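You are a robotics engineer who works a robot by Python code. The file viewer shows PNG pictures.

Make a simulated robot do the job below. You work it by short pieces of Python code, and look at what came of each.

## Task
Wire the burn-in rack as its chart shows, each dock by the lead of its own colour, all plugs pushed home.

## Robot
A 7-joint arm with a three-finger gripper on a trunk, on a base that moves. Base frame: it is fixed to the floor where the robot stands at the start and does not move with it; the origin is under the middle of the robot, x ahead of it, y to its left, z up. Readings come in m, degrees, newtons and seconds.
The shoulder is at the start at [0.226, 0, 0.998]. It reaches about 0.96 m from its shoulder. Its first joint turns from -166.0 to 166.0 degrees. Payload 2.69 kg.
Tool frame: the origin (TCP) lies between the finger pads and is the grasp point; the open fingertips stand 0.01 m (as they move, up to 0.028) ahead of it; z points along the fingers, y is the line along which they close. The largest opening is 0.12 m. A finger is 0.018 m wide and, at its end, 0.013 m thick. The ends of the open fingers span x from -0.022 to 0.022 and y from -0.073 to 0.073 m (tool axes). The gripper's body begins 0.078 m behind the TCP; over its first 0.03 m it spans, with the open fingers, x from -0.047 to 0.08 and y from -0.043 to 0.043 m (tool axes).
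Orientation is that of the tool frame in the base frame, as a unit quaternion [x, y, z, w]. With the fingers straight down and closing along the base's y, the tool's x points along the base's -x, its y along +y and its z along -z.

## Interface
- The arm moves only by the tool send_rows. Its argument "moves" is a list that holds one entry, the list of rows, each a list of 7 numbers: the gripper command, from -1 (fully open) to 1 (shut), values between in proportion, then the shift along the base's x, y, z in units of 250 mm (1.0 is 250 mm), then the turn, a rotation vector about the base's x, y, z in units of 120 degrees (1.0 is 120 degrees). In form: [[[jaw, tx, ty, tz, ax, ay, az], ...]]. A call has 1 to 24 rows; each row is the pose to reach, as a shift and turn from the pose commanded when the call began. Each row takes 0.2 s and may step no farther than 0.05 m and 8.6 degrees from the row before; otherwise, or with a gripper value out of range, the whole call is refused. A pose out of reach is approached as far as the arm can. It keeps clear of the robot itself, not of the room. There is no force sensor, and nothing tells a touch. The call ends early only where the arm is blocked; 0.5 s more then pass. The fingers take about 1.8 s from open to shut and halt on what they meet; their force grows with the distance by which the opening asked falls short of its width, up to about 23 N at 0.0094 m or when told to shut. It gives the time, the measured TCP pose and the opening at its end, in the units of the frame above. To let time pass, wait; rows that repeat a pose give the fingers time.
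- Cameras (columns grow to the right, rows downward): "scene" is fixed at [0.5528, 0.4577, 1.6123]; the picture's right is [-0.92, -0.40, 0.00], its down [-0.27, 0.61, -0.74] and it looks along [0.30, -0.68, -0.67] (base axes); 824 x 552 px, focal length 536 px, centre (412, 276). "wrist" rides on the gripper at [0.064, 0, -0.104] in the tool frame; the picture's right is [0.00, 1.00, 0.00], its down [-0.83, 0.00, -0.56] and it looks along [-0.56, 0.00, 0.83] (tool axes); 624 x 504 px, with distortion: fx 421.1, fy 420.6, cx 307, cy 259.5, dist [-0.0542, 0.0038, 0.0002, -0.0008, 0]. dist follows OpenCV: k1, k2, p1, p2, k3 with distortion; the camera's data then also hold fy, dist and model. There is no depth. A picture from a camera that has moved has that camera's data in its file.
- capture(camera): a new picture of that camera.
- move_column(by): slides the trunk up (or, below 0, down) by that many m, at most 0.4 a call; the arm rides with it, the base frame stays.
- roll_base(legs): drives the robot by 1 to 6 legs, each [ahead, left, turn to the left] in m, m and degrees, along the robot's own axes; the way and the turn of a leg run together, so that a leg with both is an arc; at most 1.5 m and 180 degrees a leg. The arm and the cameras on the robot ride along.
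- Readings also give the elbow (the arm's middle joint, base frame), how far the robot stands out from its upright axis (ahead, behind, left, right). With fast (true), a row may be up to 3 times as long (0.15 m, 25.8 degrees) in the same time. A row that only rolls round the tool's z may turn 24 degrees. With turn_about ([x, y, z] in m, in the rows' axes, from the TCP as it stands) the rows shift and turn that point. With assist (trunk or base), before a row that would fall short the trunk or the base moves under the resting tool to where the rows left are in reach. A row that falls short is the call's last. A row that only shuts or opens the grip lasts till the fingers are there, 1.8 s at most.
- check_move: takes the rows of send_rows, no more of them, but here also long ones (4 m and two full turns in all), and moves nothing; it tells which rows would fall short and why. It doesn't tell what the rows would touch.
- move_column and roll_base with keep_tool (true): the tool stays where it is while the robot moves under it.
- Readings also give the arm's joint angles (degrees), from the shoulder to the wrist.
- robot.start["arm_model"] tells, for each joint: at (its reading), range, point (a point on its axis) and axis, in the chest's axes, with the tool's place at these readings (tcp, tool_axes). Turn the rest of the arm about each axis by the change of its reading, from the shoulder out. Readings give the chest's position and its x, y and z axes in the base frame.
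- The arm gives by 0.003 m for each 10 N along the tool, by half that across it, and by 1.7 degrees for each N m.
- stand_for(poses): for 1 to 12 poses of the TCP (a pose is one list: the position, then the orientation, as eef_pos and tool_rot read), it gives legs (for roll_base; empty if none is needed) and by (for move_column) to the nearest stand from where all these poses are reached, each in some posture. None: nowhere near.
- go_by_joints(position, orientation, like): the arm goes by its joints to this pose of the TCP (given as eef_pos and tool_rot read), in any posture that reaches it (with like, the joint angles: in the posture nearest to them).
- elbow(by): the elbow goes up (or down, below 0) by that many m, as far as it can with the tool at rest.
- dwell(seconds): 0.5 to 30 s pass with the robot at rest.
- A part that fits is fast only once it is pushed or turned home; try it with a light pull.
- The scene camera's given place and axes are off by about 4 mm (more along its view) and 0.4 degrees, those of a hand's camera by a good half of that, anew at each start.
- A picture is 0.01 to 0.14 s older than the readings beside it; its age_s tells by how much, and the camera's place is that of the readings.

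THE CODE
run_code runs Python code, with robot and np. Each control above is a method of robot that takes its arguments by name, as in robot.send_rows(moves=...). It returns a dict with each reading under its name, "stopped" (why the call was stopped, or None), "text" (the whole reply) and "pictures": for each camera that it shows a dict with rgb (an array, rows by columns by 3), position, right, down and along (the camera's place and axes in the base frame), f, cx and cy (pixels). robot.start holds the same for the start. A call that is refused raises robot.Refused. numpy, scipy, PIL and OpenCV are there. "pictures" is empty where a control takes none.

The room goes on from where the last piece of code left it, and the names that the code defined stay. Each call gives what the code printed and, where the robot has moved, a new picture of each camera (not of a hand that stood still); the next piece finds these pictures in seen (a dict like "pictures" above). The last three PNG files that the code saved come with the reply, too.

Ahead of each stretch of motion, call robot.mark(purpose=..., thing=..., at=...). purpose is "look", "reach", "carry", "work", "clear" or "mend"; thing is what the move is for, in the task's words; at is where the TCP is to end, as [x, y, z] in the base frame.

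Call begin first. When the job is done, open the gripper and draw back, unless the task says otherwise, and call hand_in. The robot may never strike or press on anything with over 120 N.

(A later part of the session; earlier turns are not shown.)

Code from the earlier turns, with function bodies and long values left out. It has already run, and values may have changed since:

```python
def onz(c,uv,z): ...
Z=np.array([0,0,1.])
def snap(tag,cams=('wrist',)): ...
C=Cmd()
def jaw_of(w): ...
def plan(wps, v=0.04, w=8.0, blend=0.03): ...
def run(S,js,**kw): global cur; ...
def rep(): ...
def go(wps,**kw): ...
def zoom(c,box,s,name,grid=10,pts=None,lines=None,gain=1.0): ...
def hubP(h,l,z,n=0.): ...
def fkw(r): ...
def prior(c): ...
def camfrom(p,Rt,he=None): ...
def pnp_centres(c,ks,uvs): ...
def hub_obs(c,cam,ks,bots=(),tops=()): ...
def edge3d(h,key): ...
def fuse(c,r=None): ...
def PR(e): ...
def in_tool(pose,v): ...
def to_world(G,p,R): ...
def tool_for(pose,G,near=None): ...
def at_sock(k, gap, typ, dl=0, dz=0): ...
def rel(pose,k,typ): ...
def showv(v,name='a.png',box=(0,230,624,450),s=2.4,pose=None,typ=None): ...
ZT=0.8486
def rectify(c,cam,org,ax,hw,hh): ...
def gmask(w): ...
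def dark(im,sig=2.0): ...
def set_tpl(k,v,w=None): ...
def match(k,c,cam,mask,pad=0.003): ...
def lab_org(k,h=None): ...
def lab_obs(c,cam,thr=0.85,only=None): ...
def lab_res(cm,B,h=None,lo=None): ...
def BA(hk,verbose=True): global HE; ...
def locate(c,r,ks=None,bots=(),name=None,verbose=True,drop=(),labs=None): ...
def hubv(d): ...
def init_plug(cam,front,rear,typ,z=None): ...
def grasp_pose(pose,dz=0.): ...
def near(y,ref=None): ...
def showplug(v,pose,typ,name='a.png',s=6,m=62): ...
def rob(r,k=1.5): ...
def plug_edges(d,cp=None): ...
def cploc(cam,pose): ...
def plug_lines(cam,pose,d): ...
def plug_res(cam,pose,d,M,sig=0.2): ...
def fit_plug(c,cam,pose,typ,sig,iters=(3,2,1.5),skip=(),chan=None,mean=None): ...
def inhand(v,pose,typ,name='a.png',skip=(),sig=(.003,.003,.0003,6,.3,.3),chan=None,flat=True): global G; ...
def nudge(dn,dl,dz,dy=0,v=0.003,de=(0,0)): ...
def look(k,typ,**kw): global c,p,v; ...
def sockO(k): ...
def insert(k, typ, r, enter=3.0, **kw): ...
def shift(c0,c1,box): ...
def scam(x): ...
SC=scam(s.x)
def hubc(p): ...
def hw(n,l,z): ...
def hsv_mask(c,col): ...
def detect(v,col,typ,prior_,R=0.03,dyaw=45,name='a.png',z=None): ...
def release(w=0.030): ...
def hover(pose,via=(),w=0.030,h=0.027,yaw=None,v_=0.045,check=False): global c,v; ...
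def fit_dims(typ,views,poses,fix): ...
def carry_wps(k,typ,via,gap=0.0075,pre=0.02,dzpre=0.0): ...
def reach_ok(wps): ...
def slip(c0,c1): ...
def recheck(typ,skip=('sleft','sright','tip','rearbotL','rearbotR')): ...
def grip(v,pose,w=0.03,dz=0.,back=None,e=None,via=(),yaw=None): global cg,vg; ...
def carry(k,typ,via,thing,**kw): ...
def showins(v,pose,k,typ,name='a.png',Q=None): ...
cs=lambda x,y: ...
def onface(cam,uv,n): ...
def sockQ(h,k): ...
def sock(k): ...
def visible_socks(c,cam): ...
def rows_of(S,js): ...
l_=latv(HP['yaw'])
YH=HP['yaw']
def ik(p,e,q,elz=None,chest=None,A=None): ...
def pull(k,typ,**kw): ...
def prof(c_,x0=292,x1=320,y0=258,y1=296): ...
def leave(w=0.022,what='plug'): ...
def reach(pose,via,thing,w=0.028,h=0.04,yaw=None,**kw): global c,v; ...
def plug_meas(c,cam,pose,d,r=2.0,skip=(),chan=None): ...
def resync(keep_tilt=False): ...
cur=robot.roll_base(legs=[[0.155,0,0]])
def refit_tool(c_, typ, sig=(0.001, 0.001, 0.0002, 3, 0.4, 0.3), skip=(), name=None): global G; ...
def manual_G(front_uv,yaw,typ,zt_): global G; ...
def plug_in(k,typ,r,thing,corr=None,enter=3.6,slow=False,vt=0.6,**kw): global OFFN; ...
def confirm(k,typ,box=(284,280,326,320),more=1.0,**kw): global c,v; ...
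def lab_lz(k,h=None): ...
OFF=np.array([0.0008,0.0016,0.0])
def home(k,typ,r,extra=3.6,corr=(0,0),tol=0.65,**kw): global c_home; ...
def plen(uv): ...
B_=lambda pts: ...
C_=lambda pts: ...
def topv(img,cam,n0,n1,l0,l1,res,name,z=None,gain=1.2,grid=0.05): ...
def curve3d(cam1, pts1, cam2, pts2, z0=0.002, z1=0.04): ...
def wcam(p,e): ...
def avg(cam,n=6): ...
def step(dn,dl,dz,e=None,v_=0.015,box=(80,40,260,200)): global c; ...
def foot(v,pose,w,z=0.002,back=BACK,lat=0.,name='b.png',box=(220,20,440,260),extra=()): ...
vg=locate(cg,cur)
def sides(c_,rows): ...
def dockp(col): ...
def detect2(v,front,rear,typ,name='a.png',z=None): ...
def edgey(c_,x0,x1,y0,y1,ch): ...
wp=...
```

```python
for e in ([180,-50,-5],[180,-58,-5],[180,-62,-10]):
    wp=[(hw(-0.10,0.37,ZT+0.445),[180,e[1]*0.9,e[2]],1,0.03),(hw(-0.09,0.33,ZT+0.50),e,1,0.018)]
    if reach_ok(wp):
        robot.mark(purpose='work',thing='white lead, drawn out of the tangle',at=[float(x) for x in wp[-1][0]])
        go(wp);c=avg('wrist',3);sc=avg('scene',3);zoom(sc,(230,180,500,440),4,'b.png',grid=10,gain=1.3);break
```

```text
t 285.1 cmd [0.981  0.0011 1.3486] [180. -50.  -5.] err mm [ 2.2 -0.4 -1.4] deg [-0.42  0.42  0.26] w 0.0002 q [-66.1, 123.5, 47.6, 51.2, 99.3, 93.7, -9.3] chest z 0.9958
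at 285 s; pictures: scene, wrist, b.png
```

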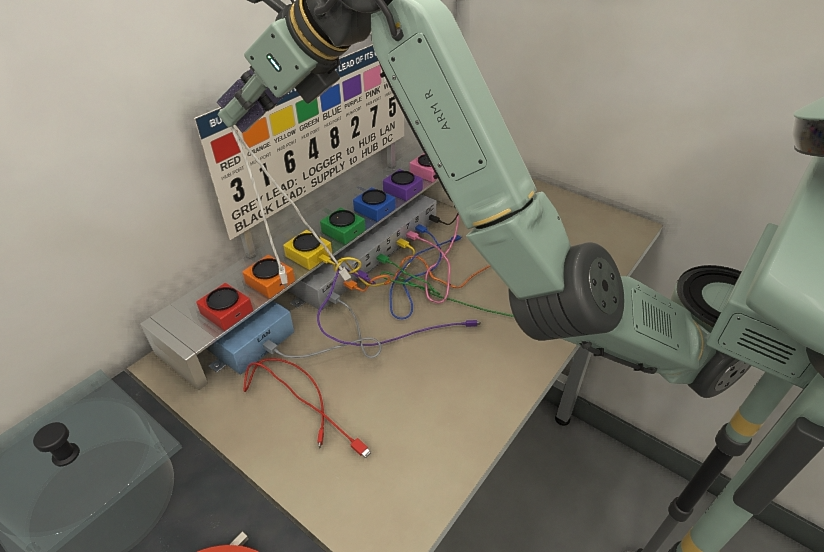

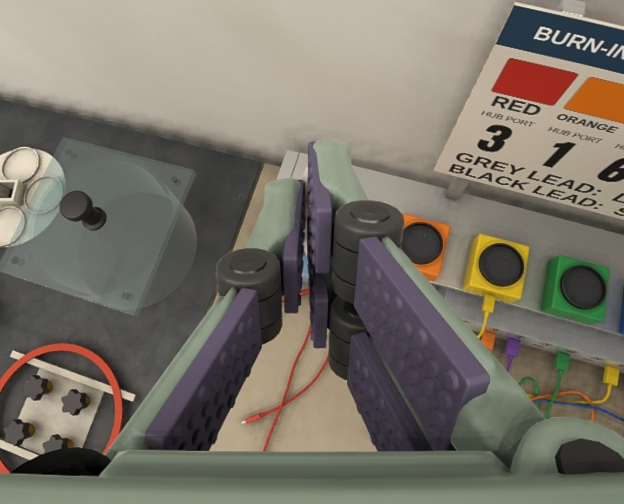

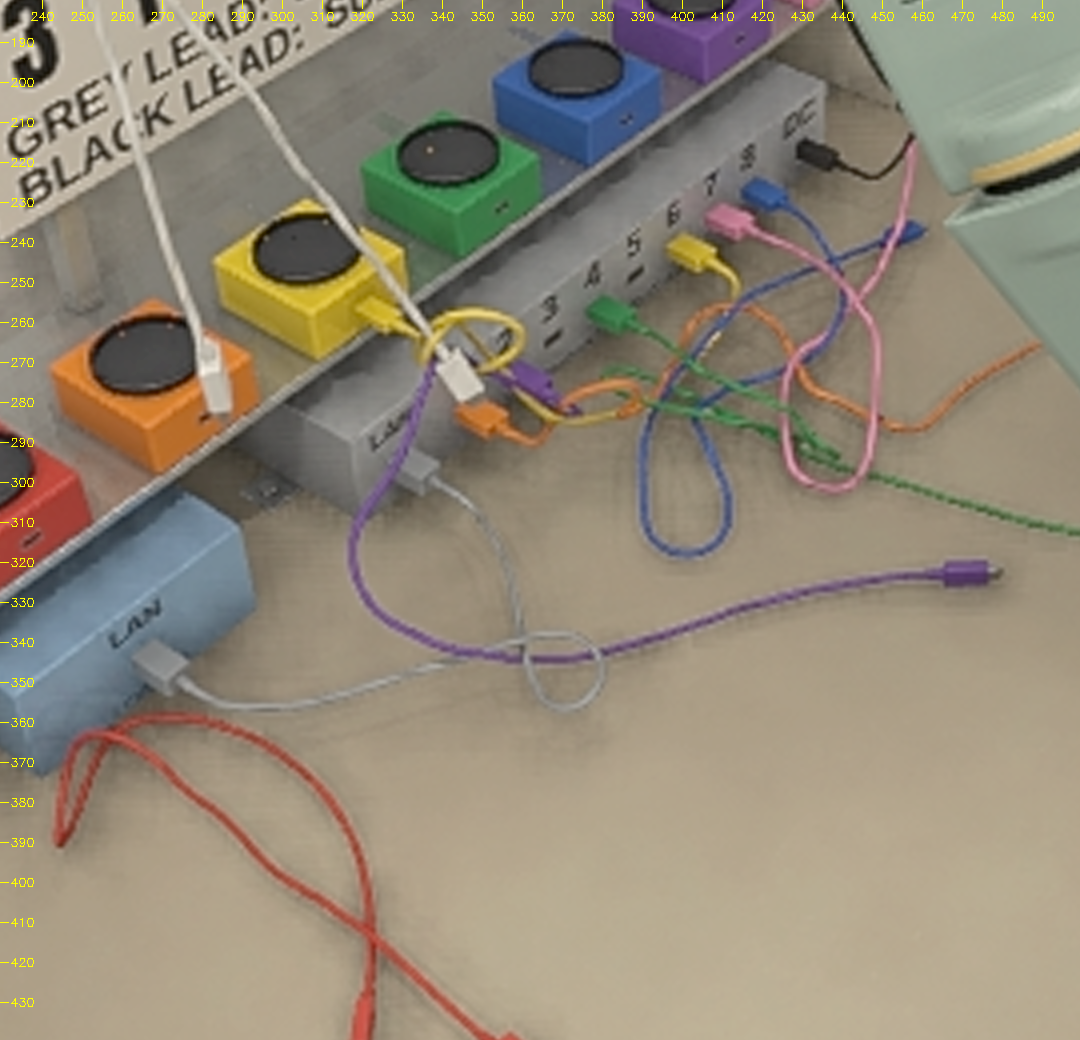

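```python
for e1,e2 in [([172,-30,-10],[168,-12,-5]),([172,-25,0],[168,-10,0]),([172,-35,-20],[168,-15,-10])]:
    wp=[(hw(-0.21,0.39,ZT+0.42),[176,-42,-8],1,0.022),(hw(-0.335,0.40,ZT+0.335),e1,1,0.02),(hw(-0.355,0.385,ZT+0.275),e1,1,0.015),(hw(-0.36,0.29,ZT+0.17),e2,1,0.028),(hw(-0.355,0.19,ZT+0.07),[166,-3,0],1,0.028),(hw(-0.35,0.165,ZT+0.036),[166,0,0],1,0.015)]
    ok=reach_ok(wp);print(ok)
    if ok: break
```

```text
True
at 287 s; pictures: scene, wrist
```

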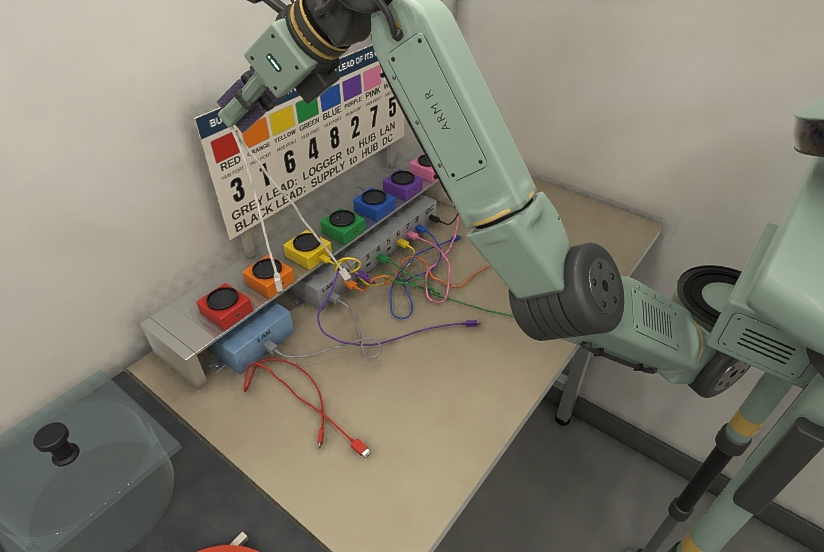

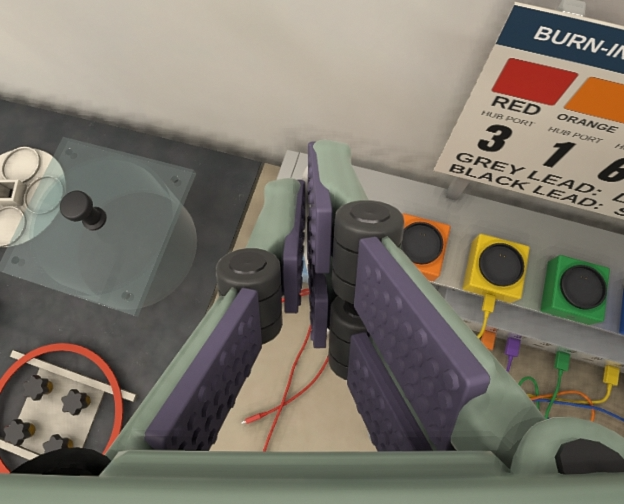

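```python
robot.mark(purpose='mend',thing='white lead, caught in the yellow lead',at=[float(x) for x in wp[-1][0]])
S,js=plan(wp);print(len(S));run(S,js);rep()
sc=avg('scene',3);zoom(sc,(280,240,560,540),3.6,'b.png',grid=10,gain=1.3)
```

```text
34
t 294.6 cmd [ 0.6895 -0.098   0.8846] [166.   0.   0.] err mm [ 1.3 -0.4 -0.8] deg [-0.14  0.41  0.4 ] w 0.0002 q [-102.6, 103.4, 73.1, 133.8, 68.0, 92.7, -33.7] chest z 0.9975
at 295 s; pictures: scene, wrist, b.png
```

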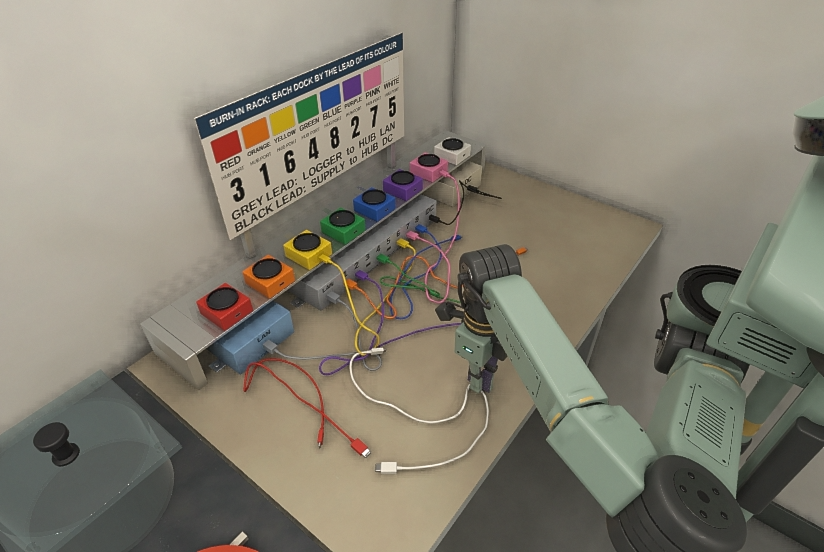

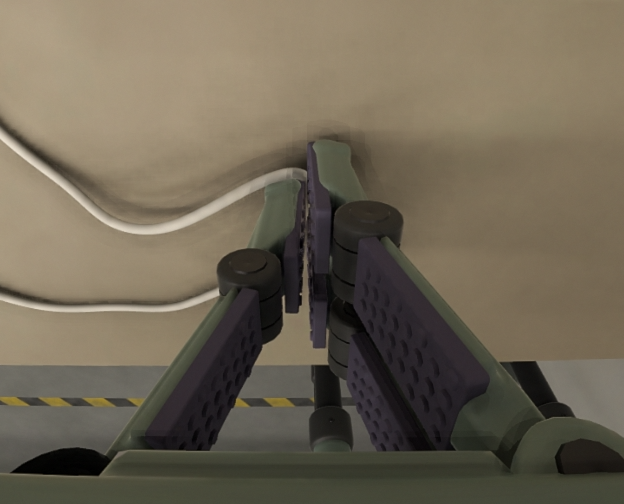

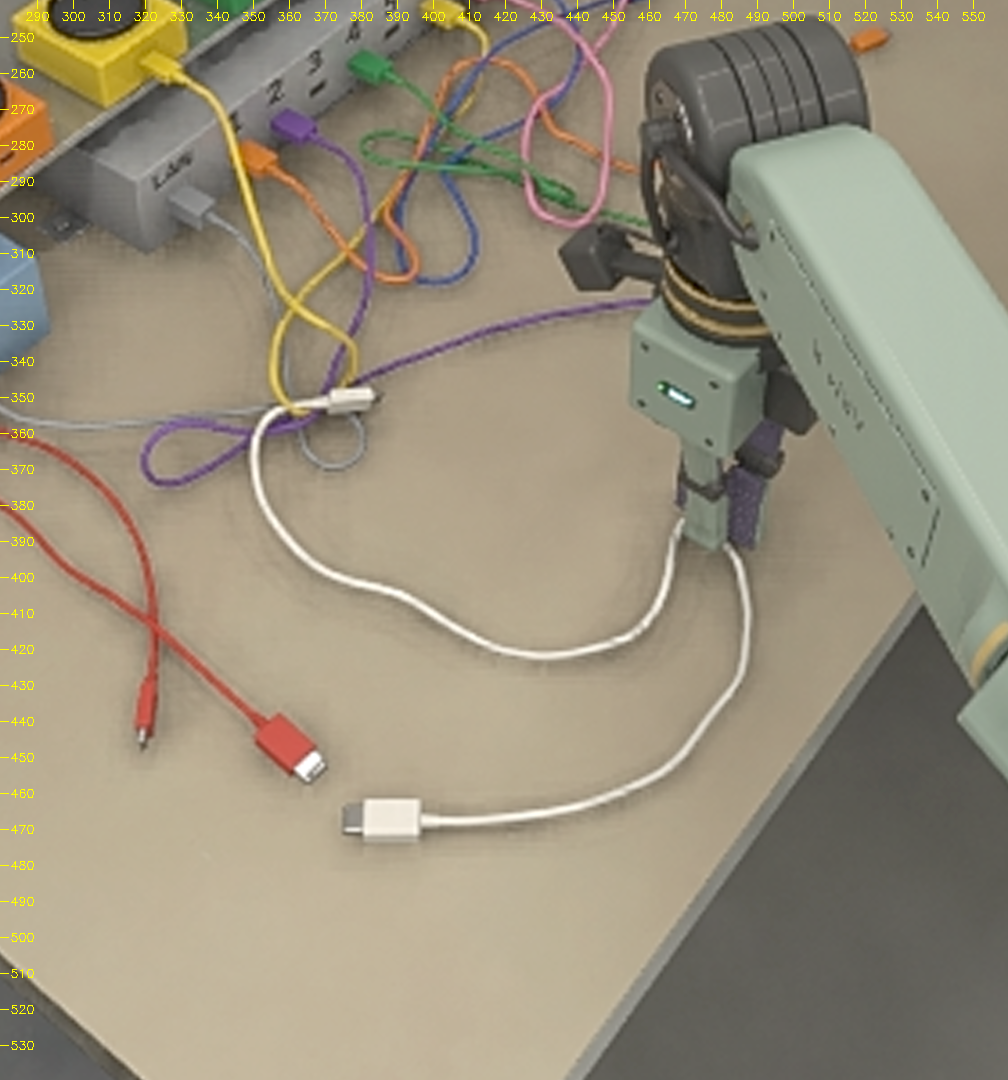

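```python
sc=avg('scene',8);zoom(sc,(335,315,400,380),14,'b.png',grid=5,gain=1.1)
```

```text
at 295 s; pictures: b.png
```

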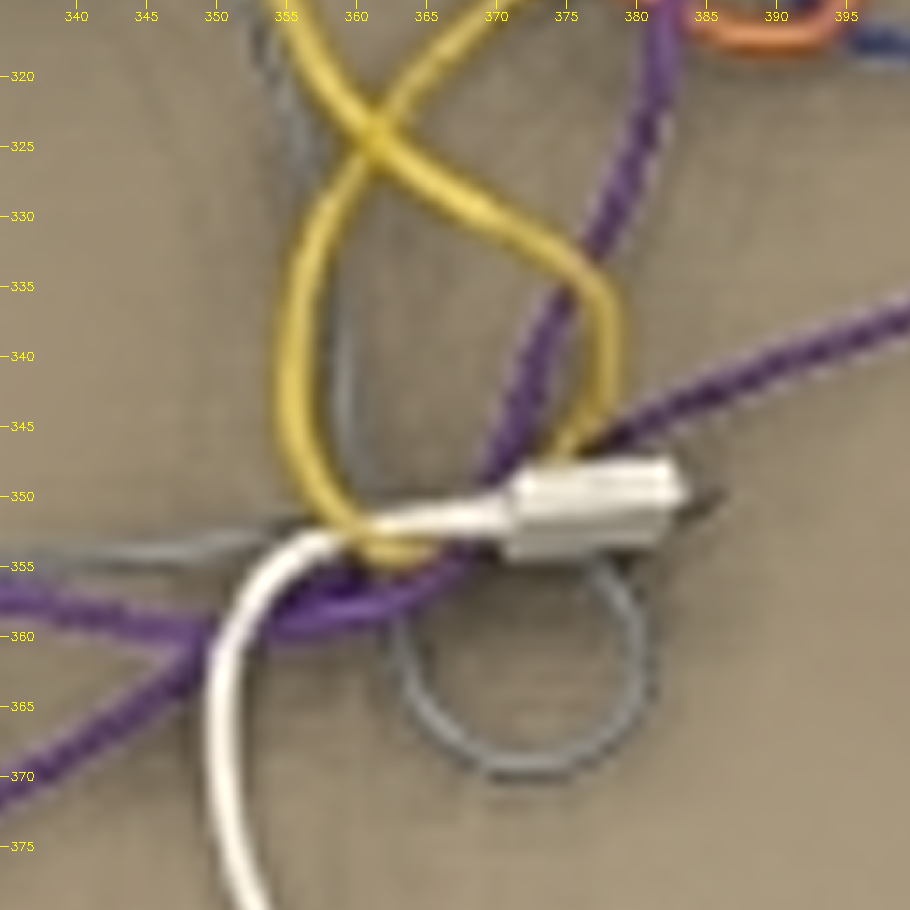

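```python
robot.mark(purpose='mend',thing='white lead, caught in the yellow lead',at=[float(x) for x in hw(-0.16,0.29,ZT+0.03)]);release(0.03)
g_=[onz(SC,np.array(u,float),ZT+0.014) for u in [(350.5,366),(352.5,377),(358,389)]];print([np.round(hubc(q)[:2],3) for q in g_])
d=g_[2]-g_[0];yg=np.degrees(np.arctan2(d[1],d[0]));print(yg)
j=jaw_of(0.02)
wp=[(C.p+0.06*Z-0.008*l_,C.e.copy(),jaw_of(0.03),0.025),(g_[1]*[1,1,0]+[0,0,ZT+0.095],yg,j),(g_[1]*[1,1,0]+[0,0,ZT+0.075],yg,j,0.025)]
if reach_ok(wp):
    go(wp,v=0.046);c=avg('wrist',3);v=locate(c,cur);sc=avg('scene',3);zoom(c,(120,0,520,330),2.6,'a.png',grid=20,gain=1.2)
```

```text
[array([-0.149,  0.268]), array([-0.168,  0.284]), array([-0.193,  0.297])]
133.22621245535439
t 298.0 cmd [ 0.8942 -0.0252  0.9236] [133.2262   0.       0.    ] err mm [1.2 0.6 1.1] deg [-0.15  0.45  0.69] w 0.0197 q [-78.2, 102.3, 78.8, 87.9, 77.3, 102.0, 20.7] chest z 0.9975
locate [] [] d mm [0. 0. 0.] deg [0. 0. 0.] rms 0.0 off [1.67 0.8  0.78]
at 298 s; pictures: scene, wrist, a.png
```

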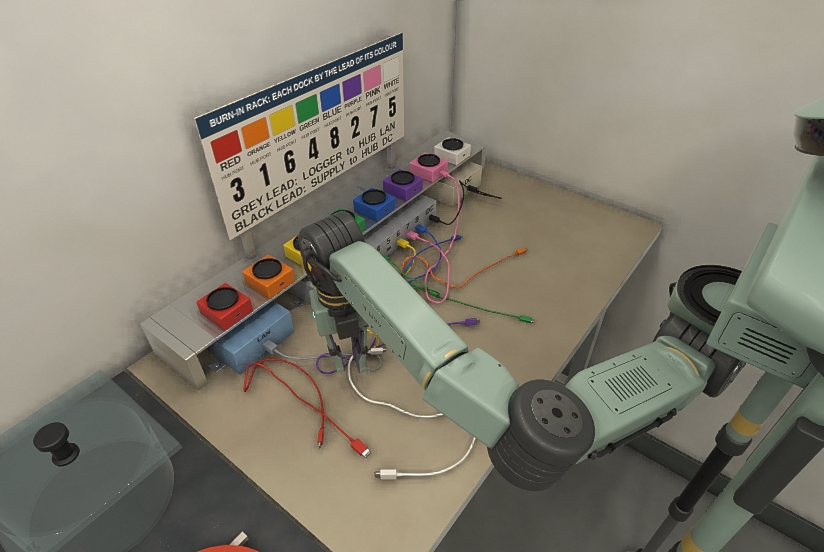

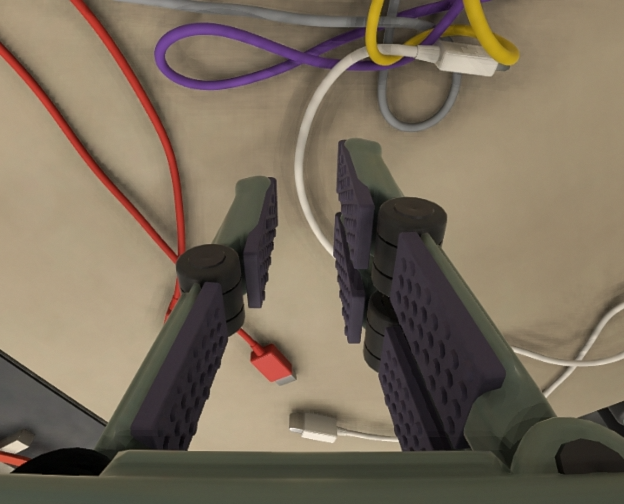

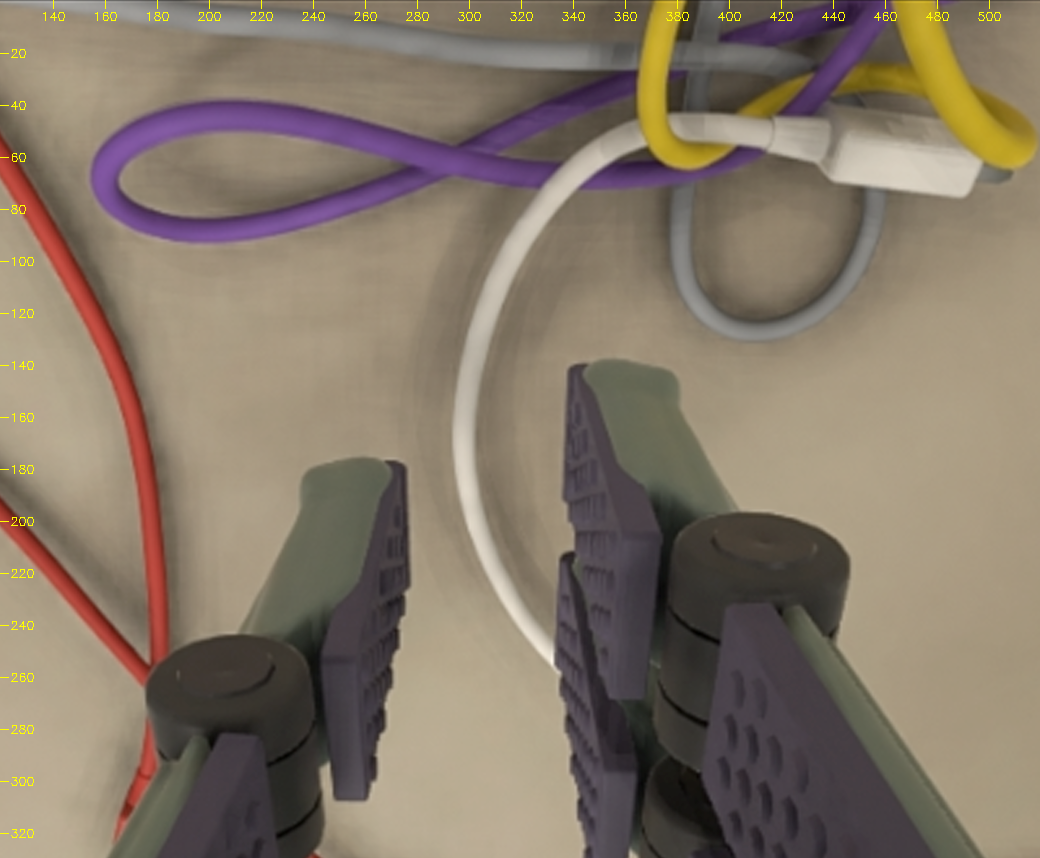

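```python
zoom(sc,(330,330,420,420),9,'b.png',grid=10,gain=1.1)
Wc=curve3d(v['cam'],[(345,60),(325,82),(310,108),(301,135),(298,165),(301,195),(312,225),(330,253)],SC,[(358,353),(353.5,356),(350.7,362),(350.2,369),(352,378),(357,387),(364,395),(372,400.5),(385,403.5)],0.002,0.05)
```

```text
(345, 60) n,l [-0.1404  0.2505] h 0.018 res 0.03
(325, 82) n,l [-0.1434  0.2605] h 0.0155 res 0.05
(310, 108) n,l [-0.1498  0.2711] h 0.0085 res 0.22
(301, 135) n,l [-0.1543  0.2783] h 0.0185 res 1.63
(298, 165) n,l [-0.1604  0.2837] h 0.029 res 1.65
(301, 195) n,l [-0.1677  0.2873] h 0.038 res 0.36
(312, 225) n,l [-0.1906  0.2966] h 0.0175 res 0.05
(330, 253) n,l [-0.2106  0.2992] h 0.0125 res 0.07
at 298 s; pictures: b.png
```

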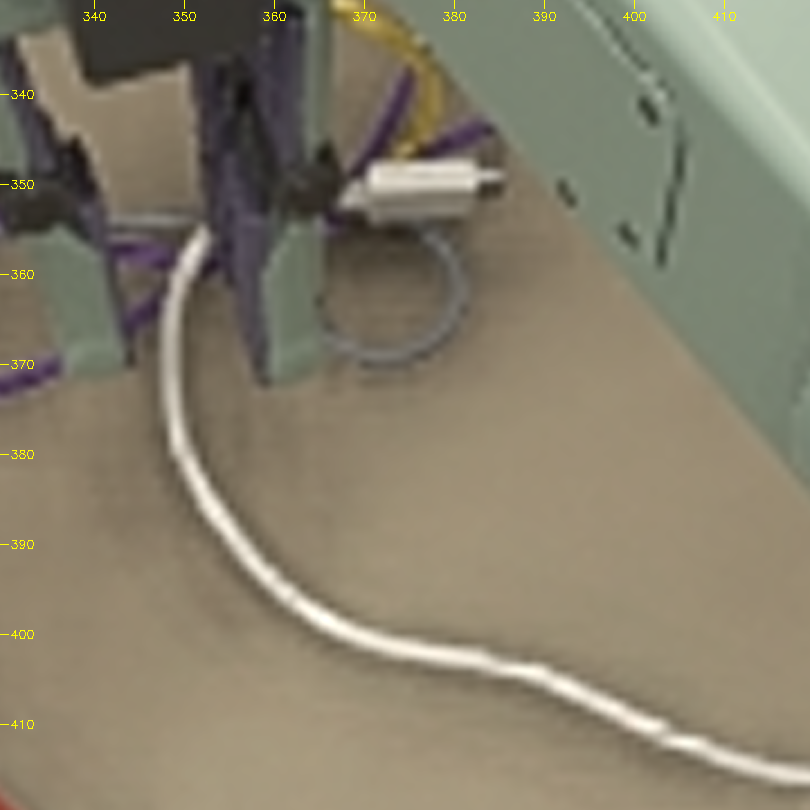

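```python
gq=onz(v['cam'],np.array([301.,155.]),ZT+0.016);gp=gq*[1,1,0]+[0,0,ZT+0.032];yg=C.e[0]-3
off=0.5*(v['p']-C.p)+0.5*OFF
S,js=plan([(gp-off+[0,0,0.025],yg,j,0.02),(gp-off,yg,j,0.012)]);S=np.vstack([S,S[-1]]);js=js+[1.0]
run(S,js);rep();cg=snap('grip');print(hubc(C.p))
```

```text
t 300.8 cmd [ 0.899  -0.0284  0.8802] [130.2262   0.       0.    ] err mm [1.4 2.5 0.1] deg [-0.18  0.37  0.55] w 0.0026 q [-78.3, 99.1, 81.8, 89.9, 80.5, 98.7, 22.8] chest z 0.9975
[-0.1628  0.282   0.0062]
at 301 s; pictures: scene, wrist
```

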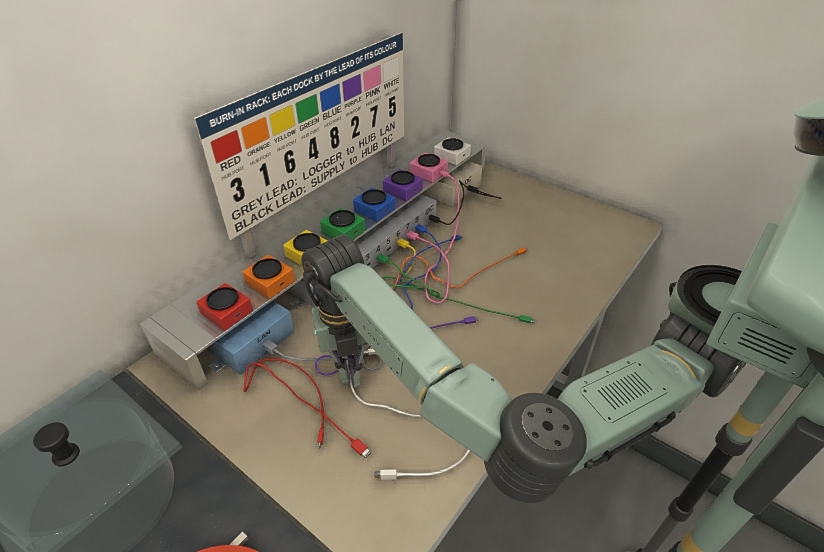

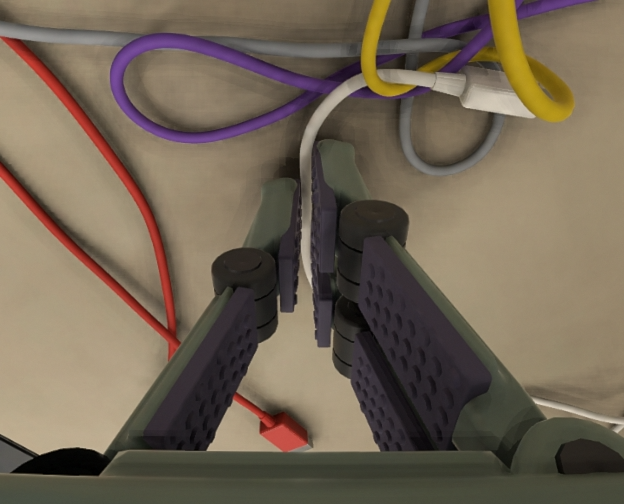

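```python
def step2(n,l,h,e,v_=0.012):
    global c,sc
    tp=hw(n,l,ZT+h);wp=[(tp,e,1,v_)]
    if reach_ok(wp):
        robot.mark(purpose='mend',thing='white lead, caught in the yellow lead',at=[float(x) for x in tp])
        go(wp);c=avg('wrist',3);sc=avg('scene',3);zoom(c,(224,0,624,260),2.6,'a.png',grid=20,gain=1.2)
step2(-0.222,0.318,0.052,[175,0,0])
```

```text
t 302.8 cmd [0.8499 0.0205 0.9006] [175.   0.   0.] err mm [ 1.2  1.7 -0.3] deg [-0.04  0.33  0.36] w 0.0026 q [-88.7, 102.4, 81.0, 95.4, 76.2, 97.8, -17.7] chest z 0.9975
at 303 s; pictures: scene, wrist, a.png
```

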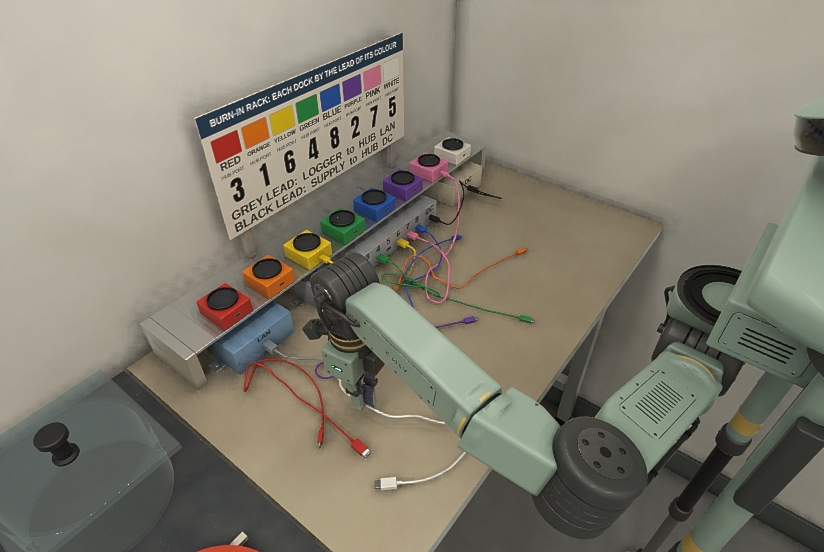

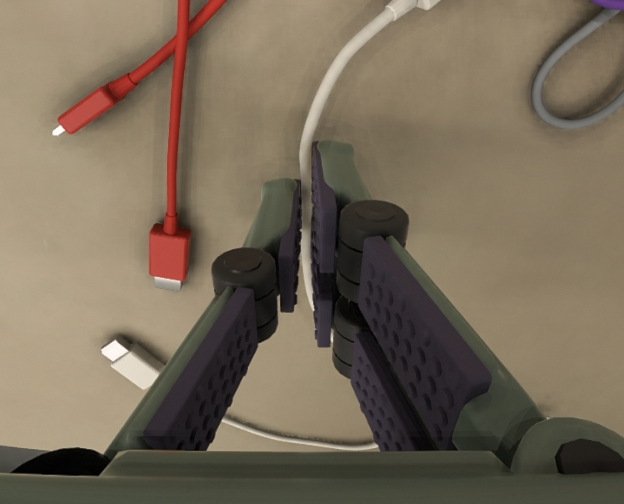

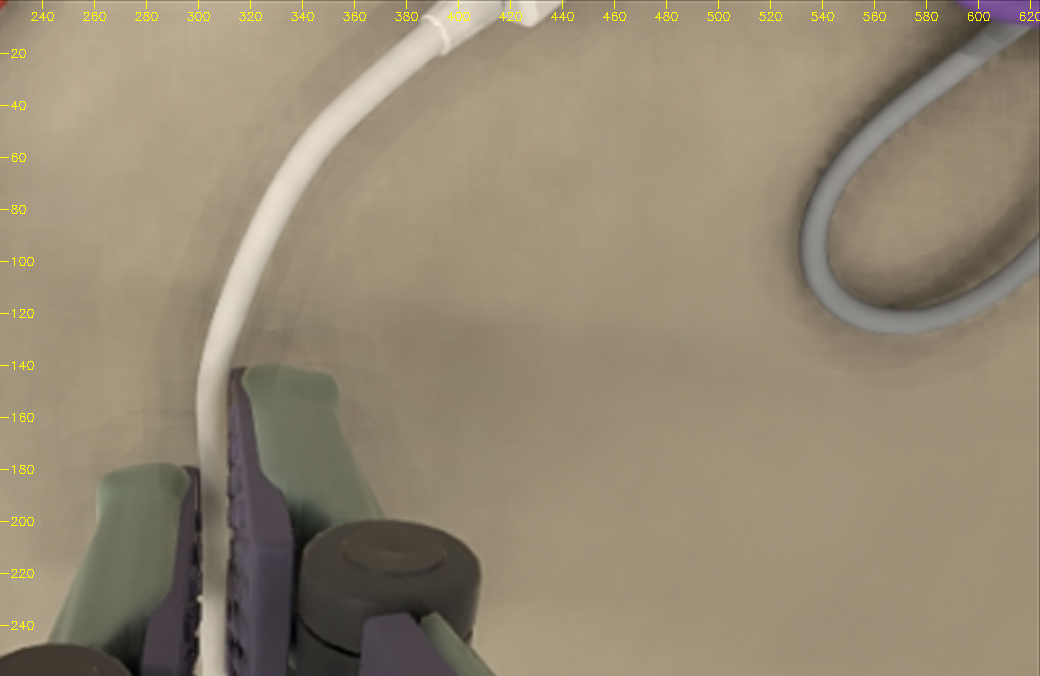

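```python
step2(-0.285,0.295,0.052,[175,-10,0],0.02)
zoom(sc,(300,290,480,440),5,'b.png',grid=10,gain=1.1);
```

```text
t 304.4 cmd [0.7833 0.013  0.9006] [175. -10.   0.] err mm [ 0.9  2.2 -1.8] deg [0.11 0.33 0.62] w 0.0026 q [-104.6, 99.1, 74.8, 115.8, 78.2, 90.3, -22.5] chest z 0.9975
at 304 s; pictures: scene, wrist, a.png, b.png
```

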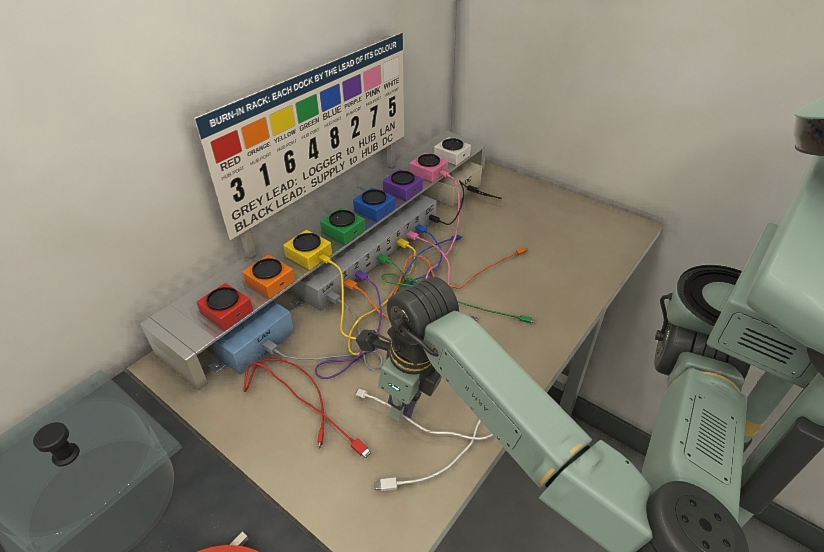

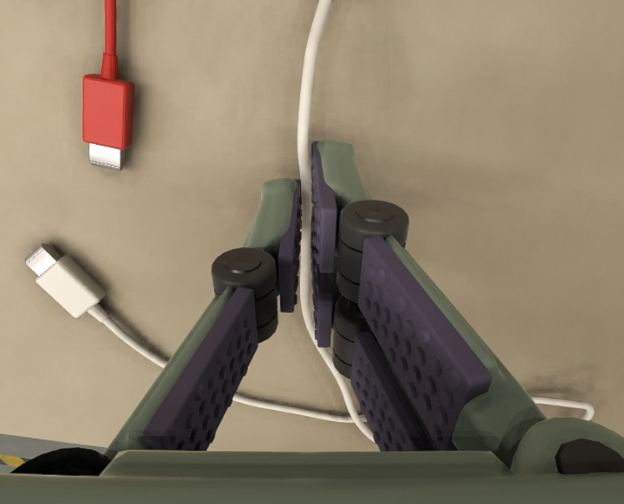

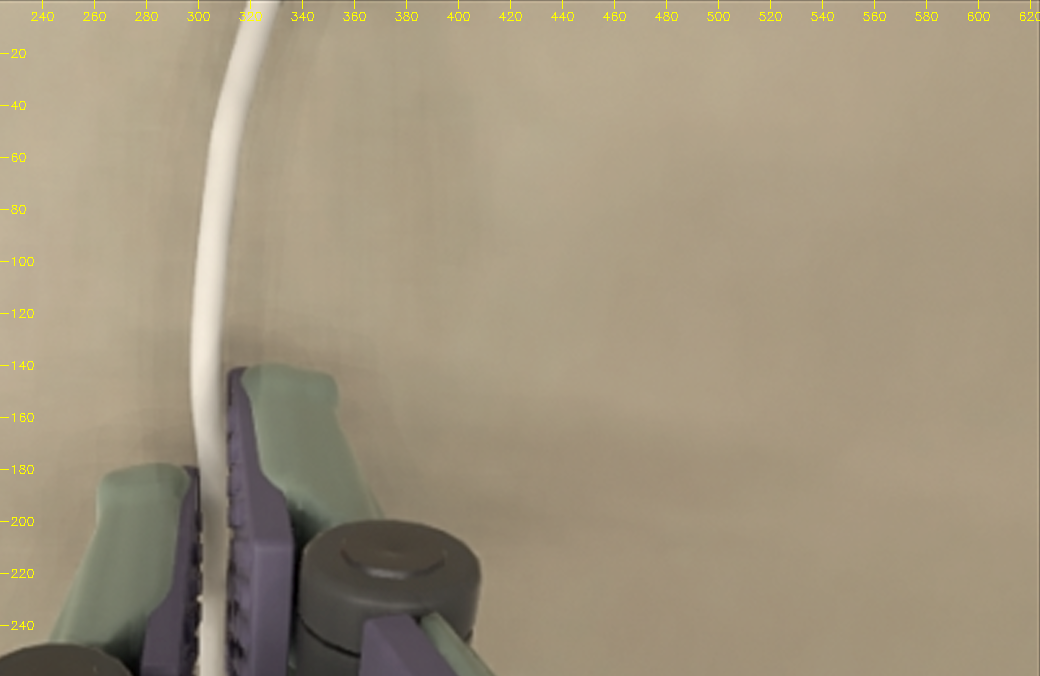

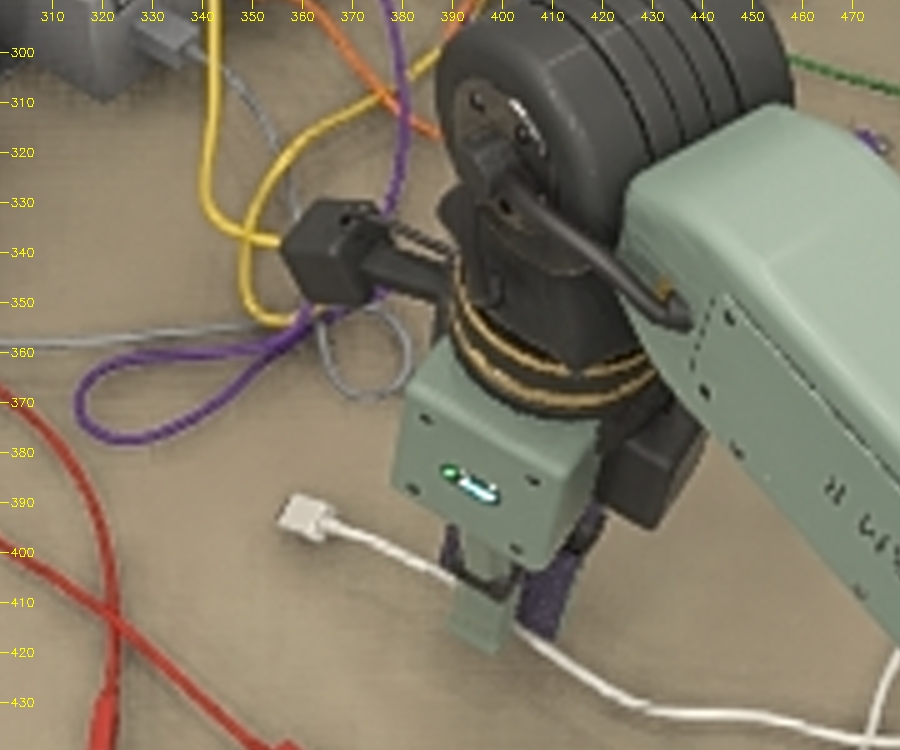

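```python
tp=hw(-0.268,0.222,ZT+0.0315)
wp=[(hw(-0.275,0.24,ZT+0.052),[212,-4,0],1,0.02),(tp,[222,0,0],1,0.012)]
if reach_ok(wp):
    robot.mark(purpose='carry',thing='white lead, laid clear on the bench',at=[float(x) for x in tp])
    go(wp,w=8.3)
    robot.mark(purpose='clear',thing='white lead',at=[float(x) for x in C.p+0.05*Z]);release(0.028)
    pose=init_plug(SC,(363.5,450.5),(355,440),'A');print(pose,hubc(pose))
    j=jaw_of(0.028)
    reach(pose,[(C.p+0.05*Z,C.e.copy(),j,0.025)],'red lead, big plug',w=0.028,h=0.035,yaw=pose[3]%360)
    pose=detect(v,'red','A',pose)
```

```text
t 306.7 cmd [ 0.7826 -0.062   0.8801] [222.   0.   0.] err mm [ 0.8  2.1 -0.3] deg [0.09 0.23 0.28] w 0.0026 q [-94.4, 107.1, 81.9, 116.4, 70.8, 89.2, -79.3] chest z 0.9975
[  0.8127   0.0879   0.8528 153.0048   0.       0.    ] [-0.2741  0.3747 -0.0212]
t 310.3 cmd [0.8334 0.0753 0.9122] [153.0048   0.       0.    ] err mm [ 0.8  1.5 -0.3] deg [-0.19  0.4   0.8 ] w 0.0282 q [-92.9, 101.8, 79.6, 91.8, 77.0, 100.3, 11.8] chest z 0.9999
locate [] [] d mm [0. 0. 0.] deg [0. 0. 0.] rms 0.0 off [0.12 1.78 0.21]
detect red A score 1.05 [  0.811    0.0874   0.8526 162.0573  -0.3158  -0.1718] fit 1.69 hub [-0.2756  0.3739]
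at 310 s; pictures: scene, wrist, a.png
```

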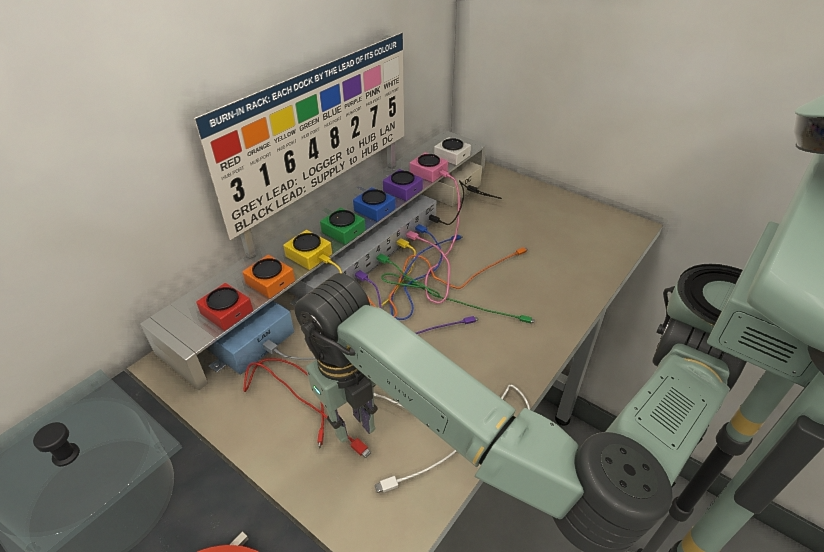

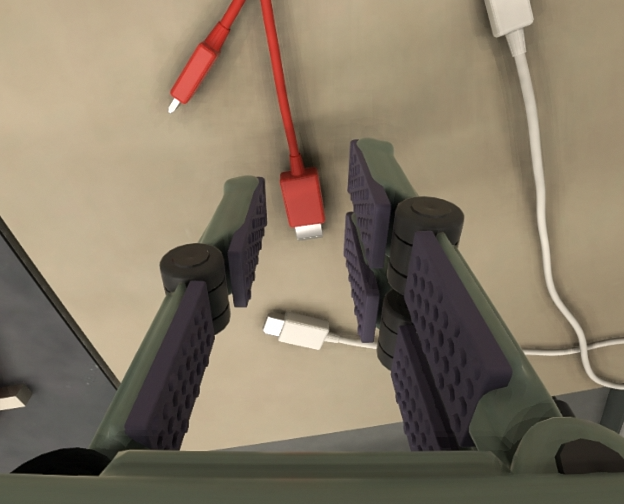

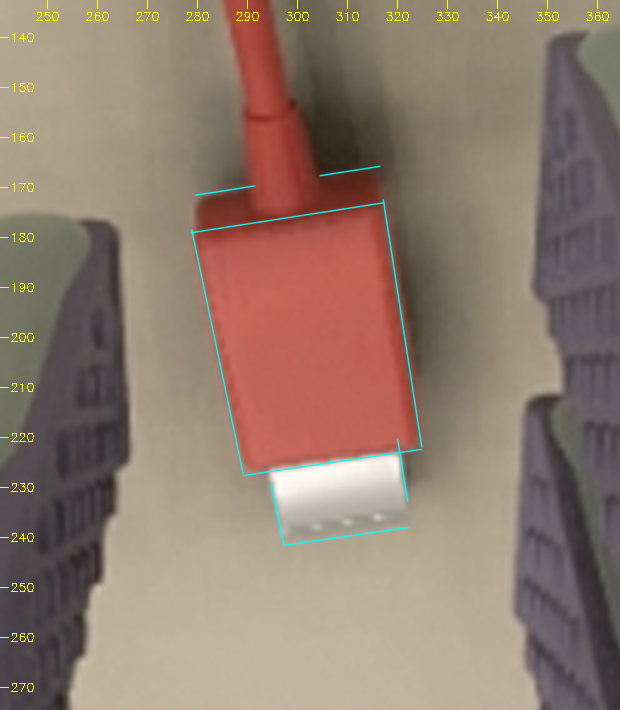

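```python
grip(v,pose,0.028,dz=-0.0004);ph=inhand(vg,pose,'A','b.png')
```

```text
t 312.2 cmd [0.8333 0.0783 0.8767] [162.0573   0.       0.    ] err mm [2.1 2.2 2.2] deg [-0.    0.29  0.39] w 0.0161 q [-93.7, 99.8, 82.7, 93.6, 79.3, 96.8, 2.6] chest z 1.0
locate [] [] d mm [0. 0. 0.] deg [0. 0. 0.] rms 0.0 off [1.22 2.77 2.41]
in hand [-24.5   -0.29  26.25] ypr [-1.28 -0.61 -0.26] z 0.00437 fit 1.59
at 312 s; pictures: scene, wrist, b.png
```

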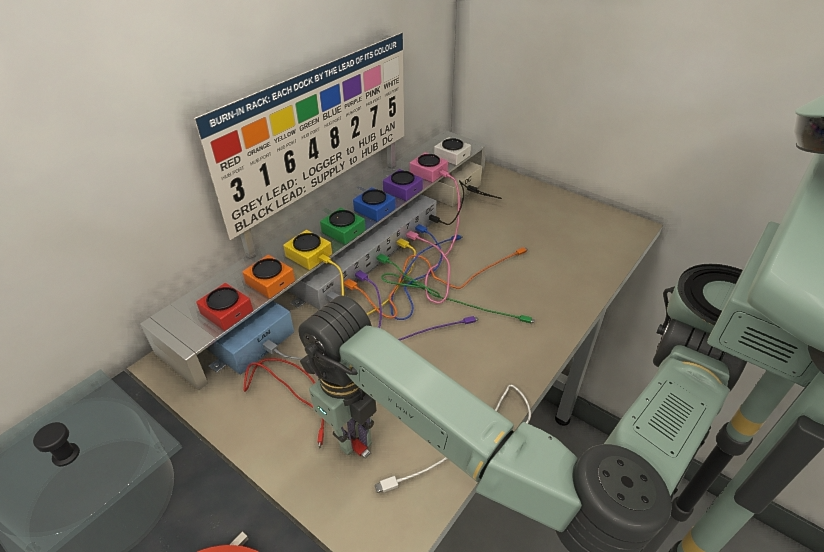

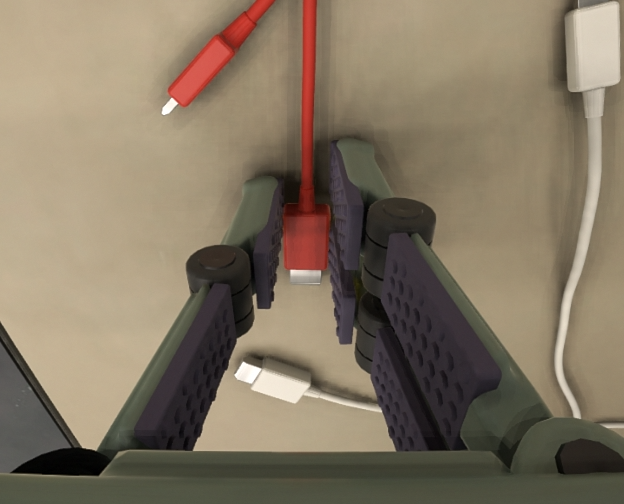

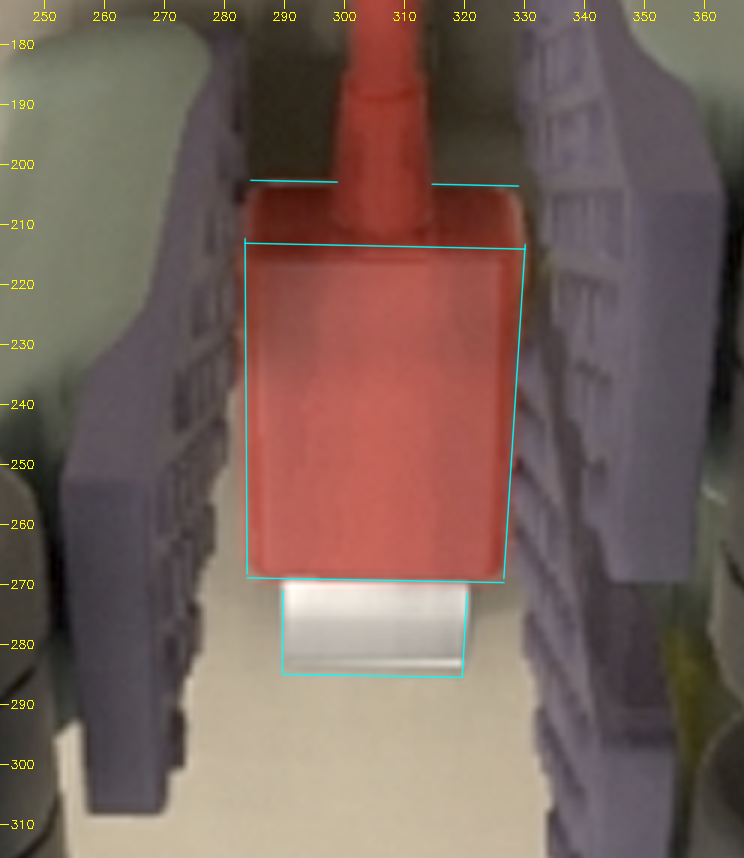

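```python
s_=sides(cg,range(220,266,5));print(np.round(np.polyfit(s_[:,0]-270,(s_[:,1]+s_[:,2])/2,1),3),np.round(np.polyfit(s_[:,0]-270,s_[:,2]-s_[:,1],1),2))
via=[(C.p+[0,0,0.03],C.e+[-8,0,0],1,0.025),(hw(-0.235,0.33,ZT+0.15),95,1),(hw(-0.19,0.17,ZT+0.16),25,1),(hw(-0.085,0.052,ZT+0.115),YH+1,1,0.035)]
r=carry('3','A',via,'red lead, big plug to hub port 3',pre=0.008,dzpre=0.014)
sc=avg('scene',3);zoom(sc,(220,250,500,500),3.8,'b.png',grid=10,gain=1.2)
```

```text
[ -0.018 305.02 ] [-0.07 43.49]
t 318.6 cmd [ 0.9622 -0.2836  0.9   ] [-12.3461   0.6172   0.    ] err mm [ 1.2  1.7 -0.6] deg [-0.17  0.48  0.47] w 0.0161 q [-47.0, 102.2, 83.7, 80.3, 80.0, 97.5, 143.8] chest z 0.9963
locate ['3', '5'] ['3', '5', '6'] d mm [-0.03  0.01 -0.08] deg [-0.    0.    0.02] rms 1.25 off [ 0.59  1.37 -0.81]
gap,lat,vert,yaw,pitch,roll [ 7.1  -0.36 -0.53 -0.15  0.48  0.23]
at 319 s; pictures: scene, wrist, a.png, b.png
```

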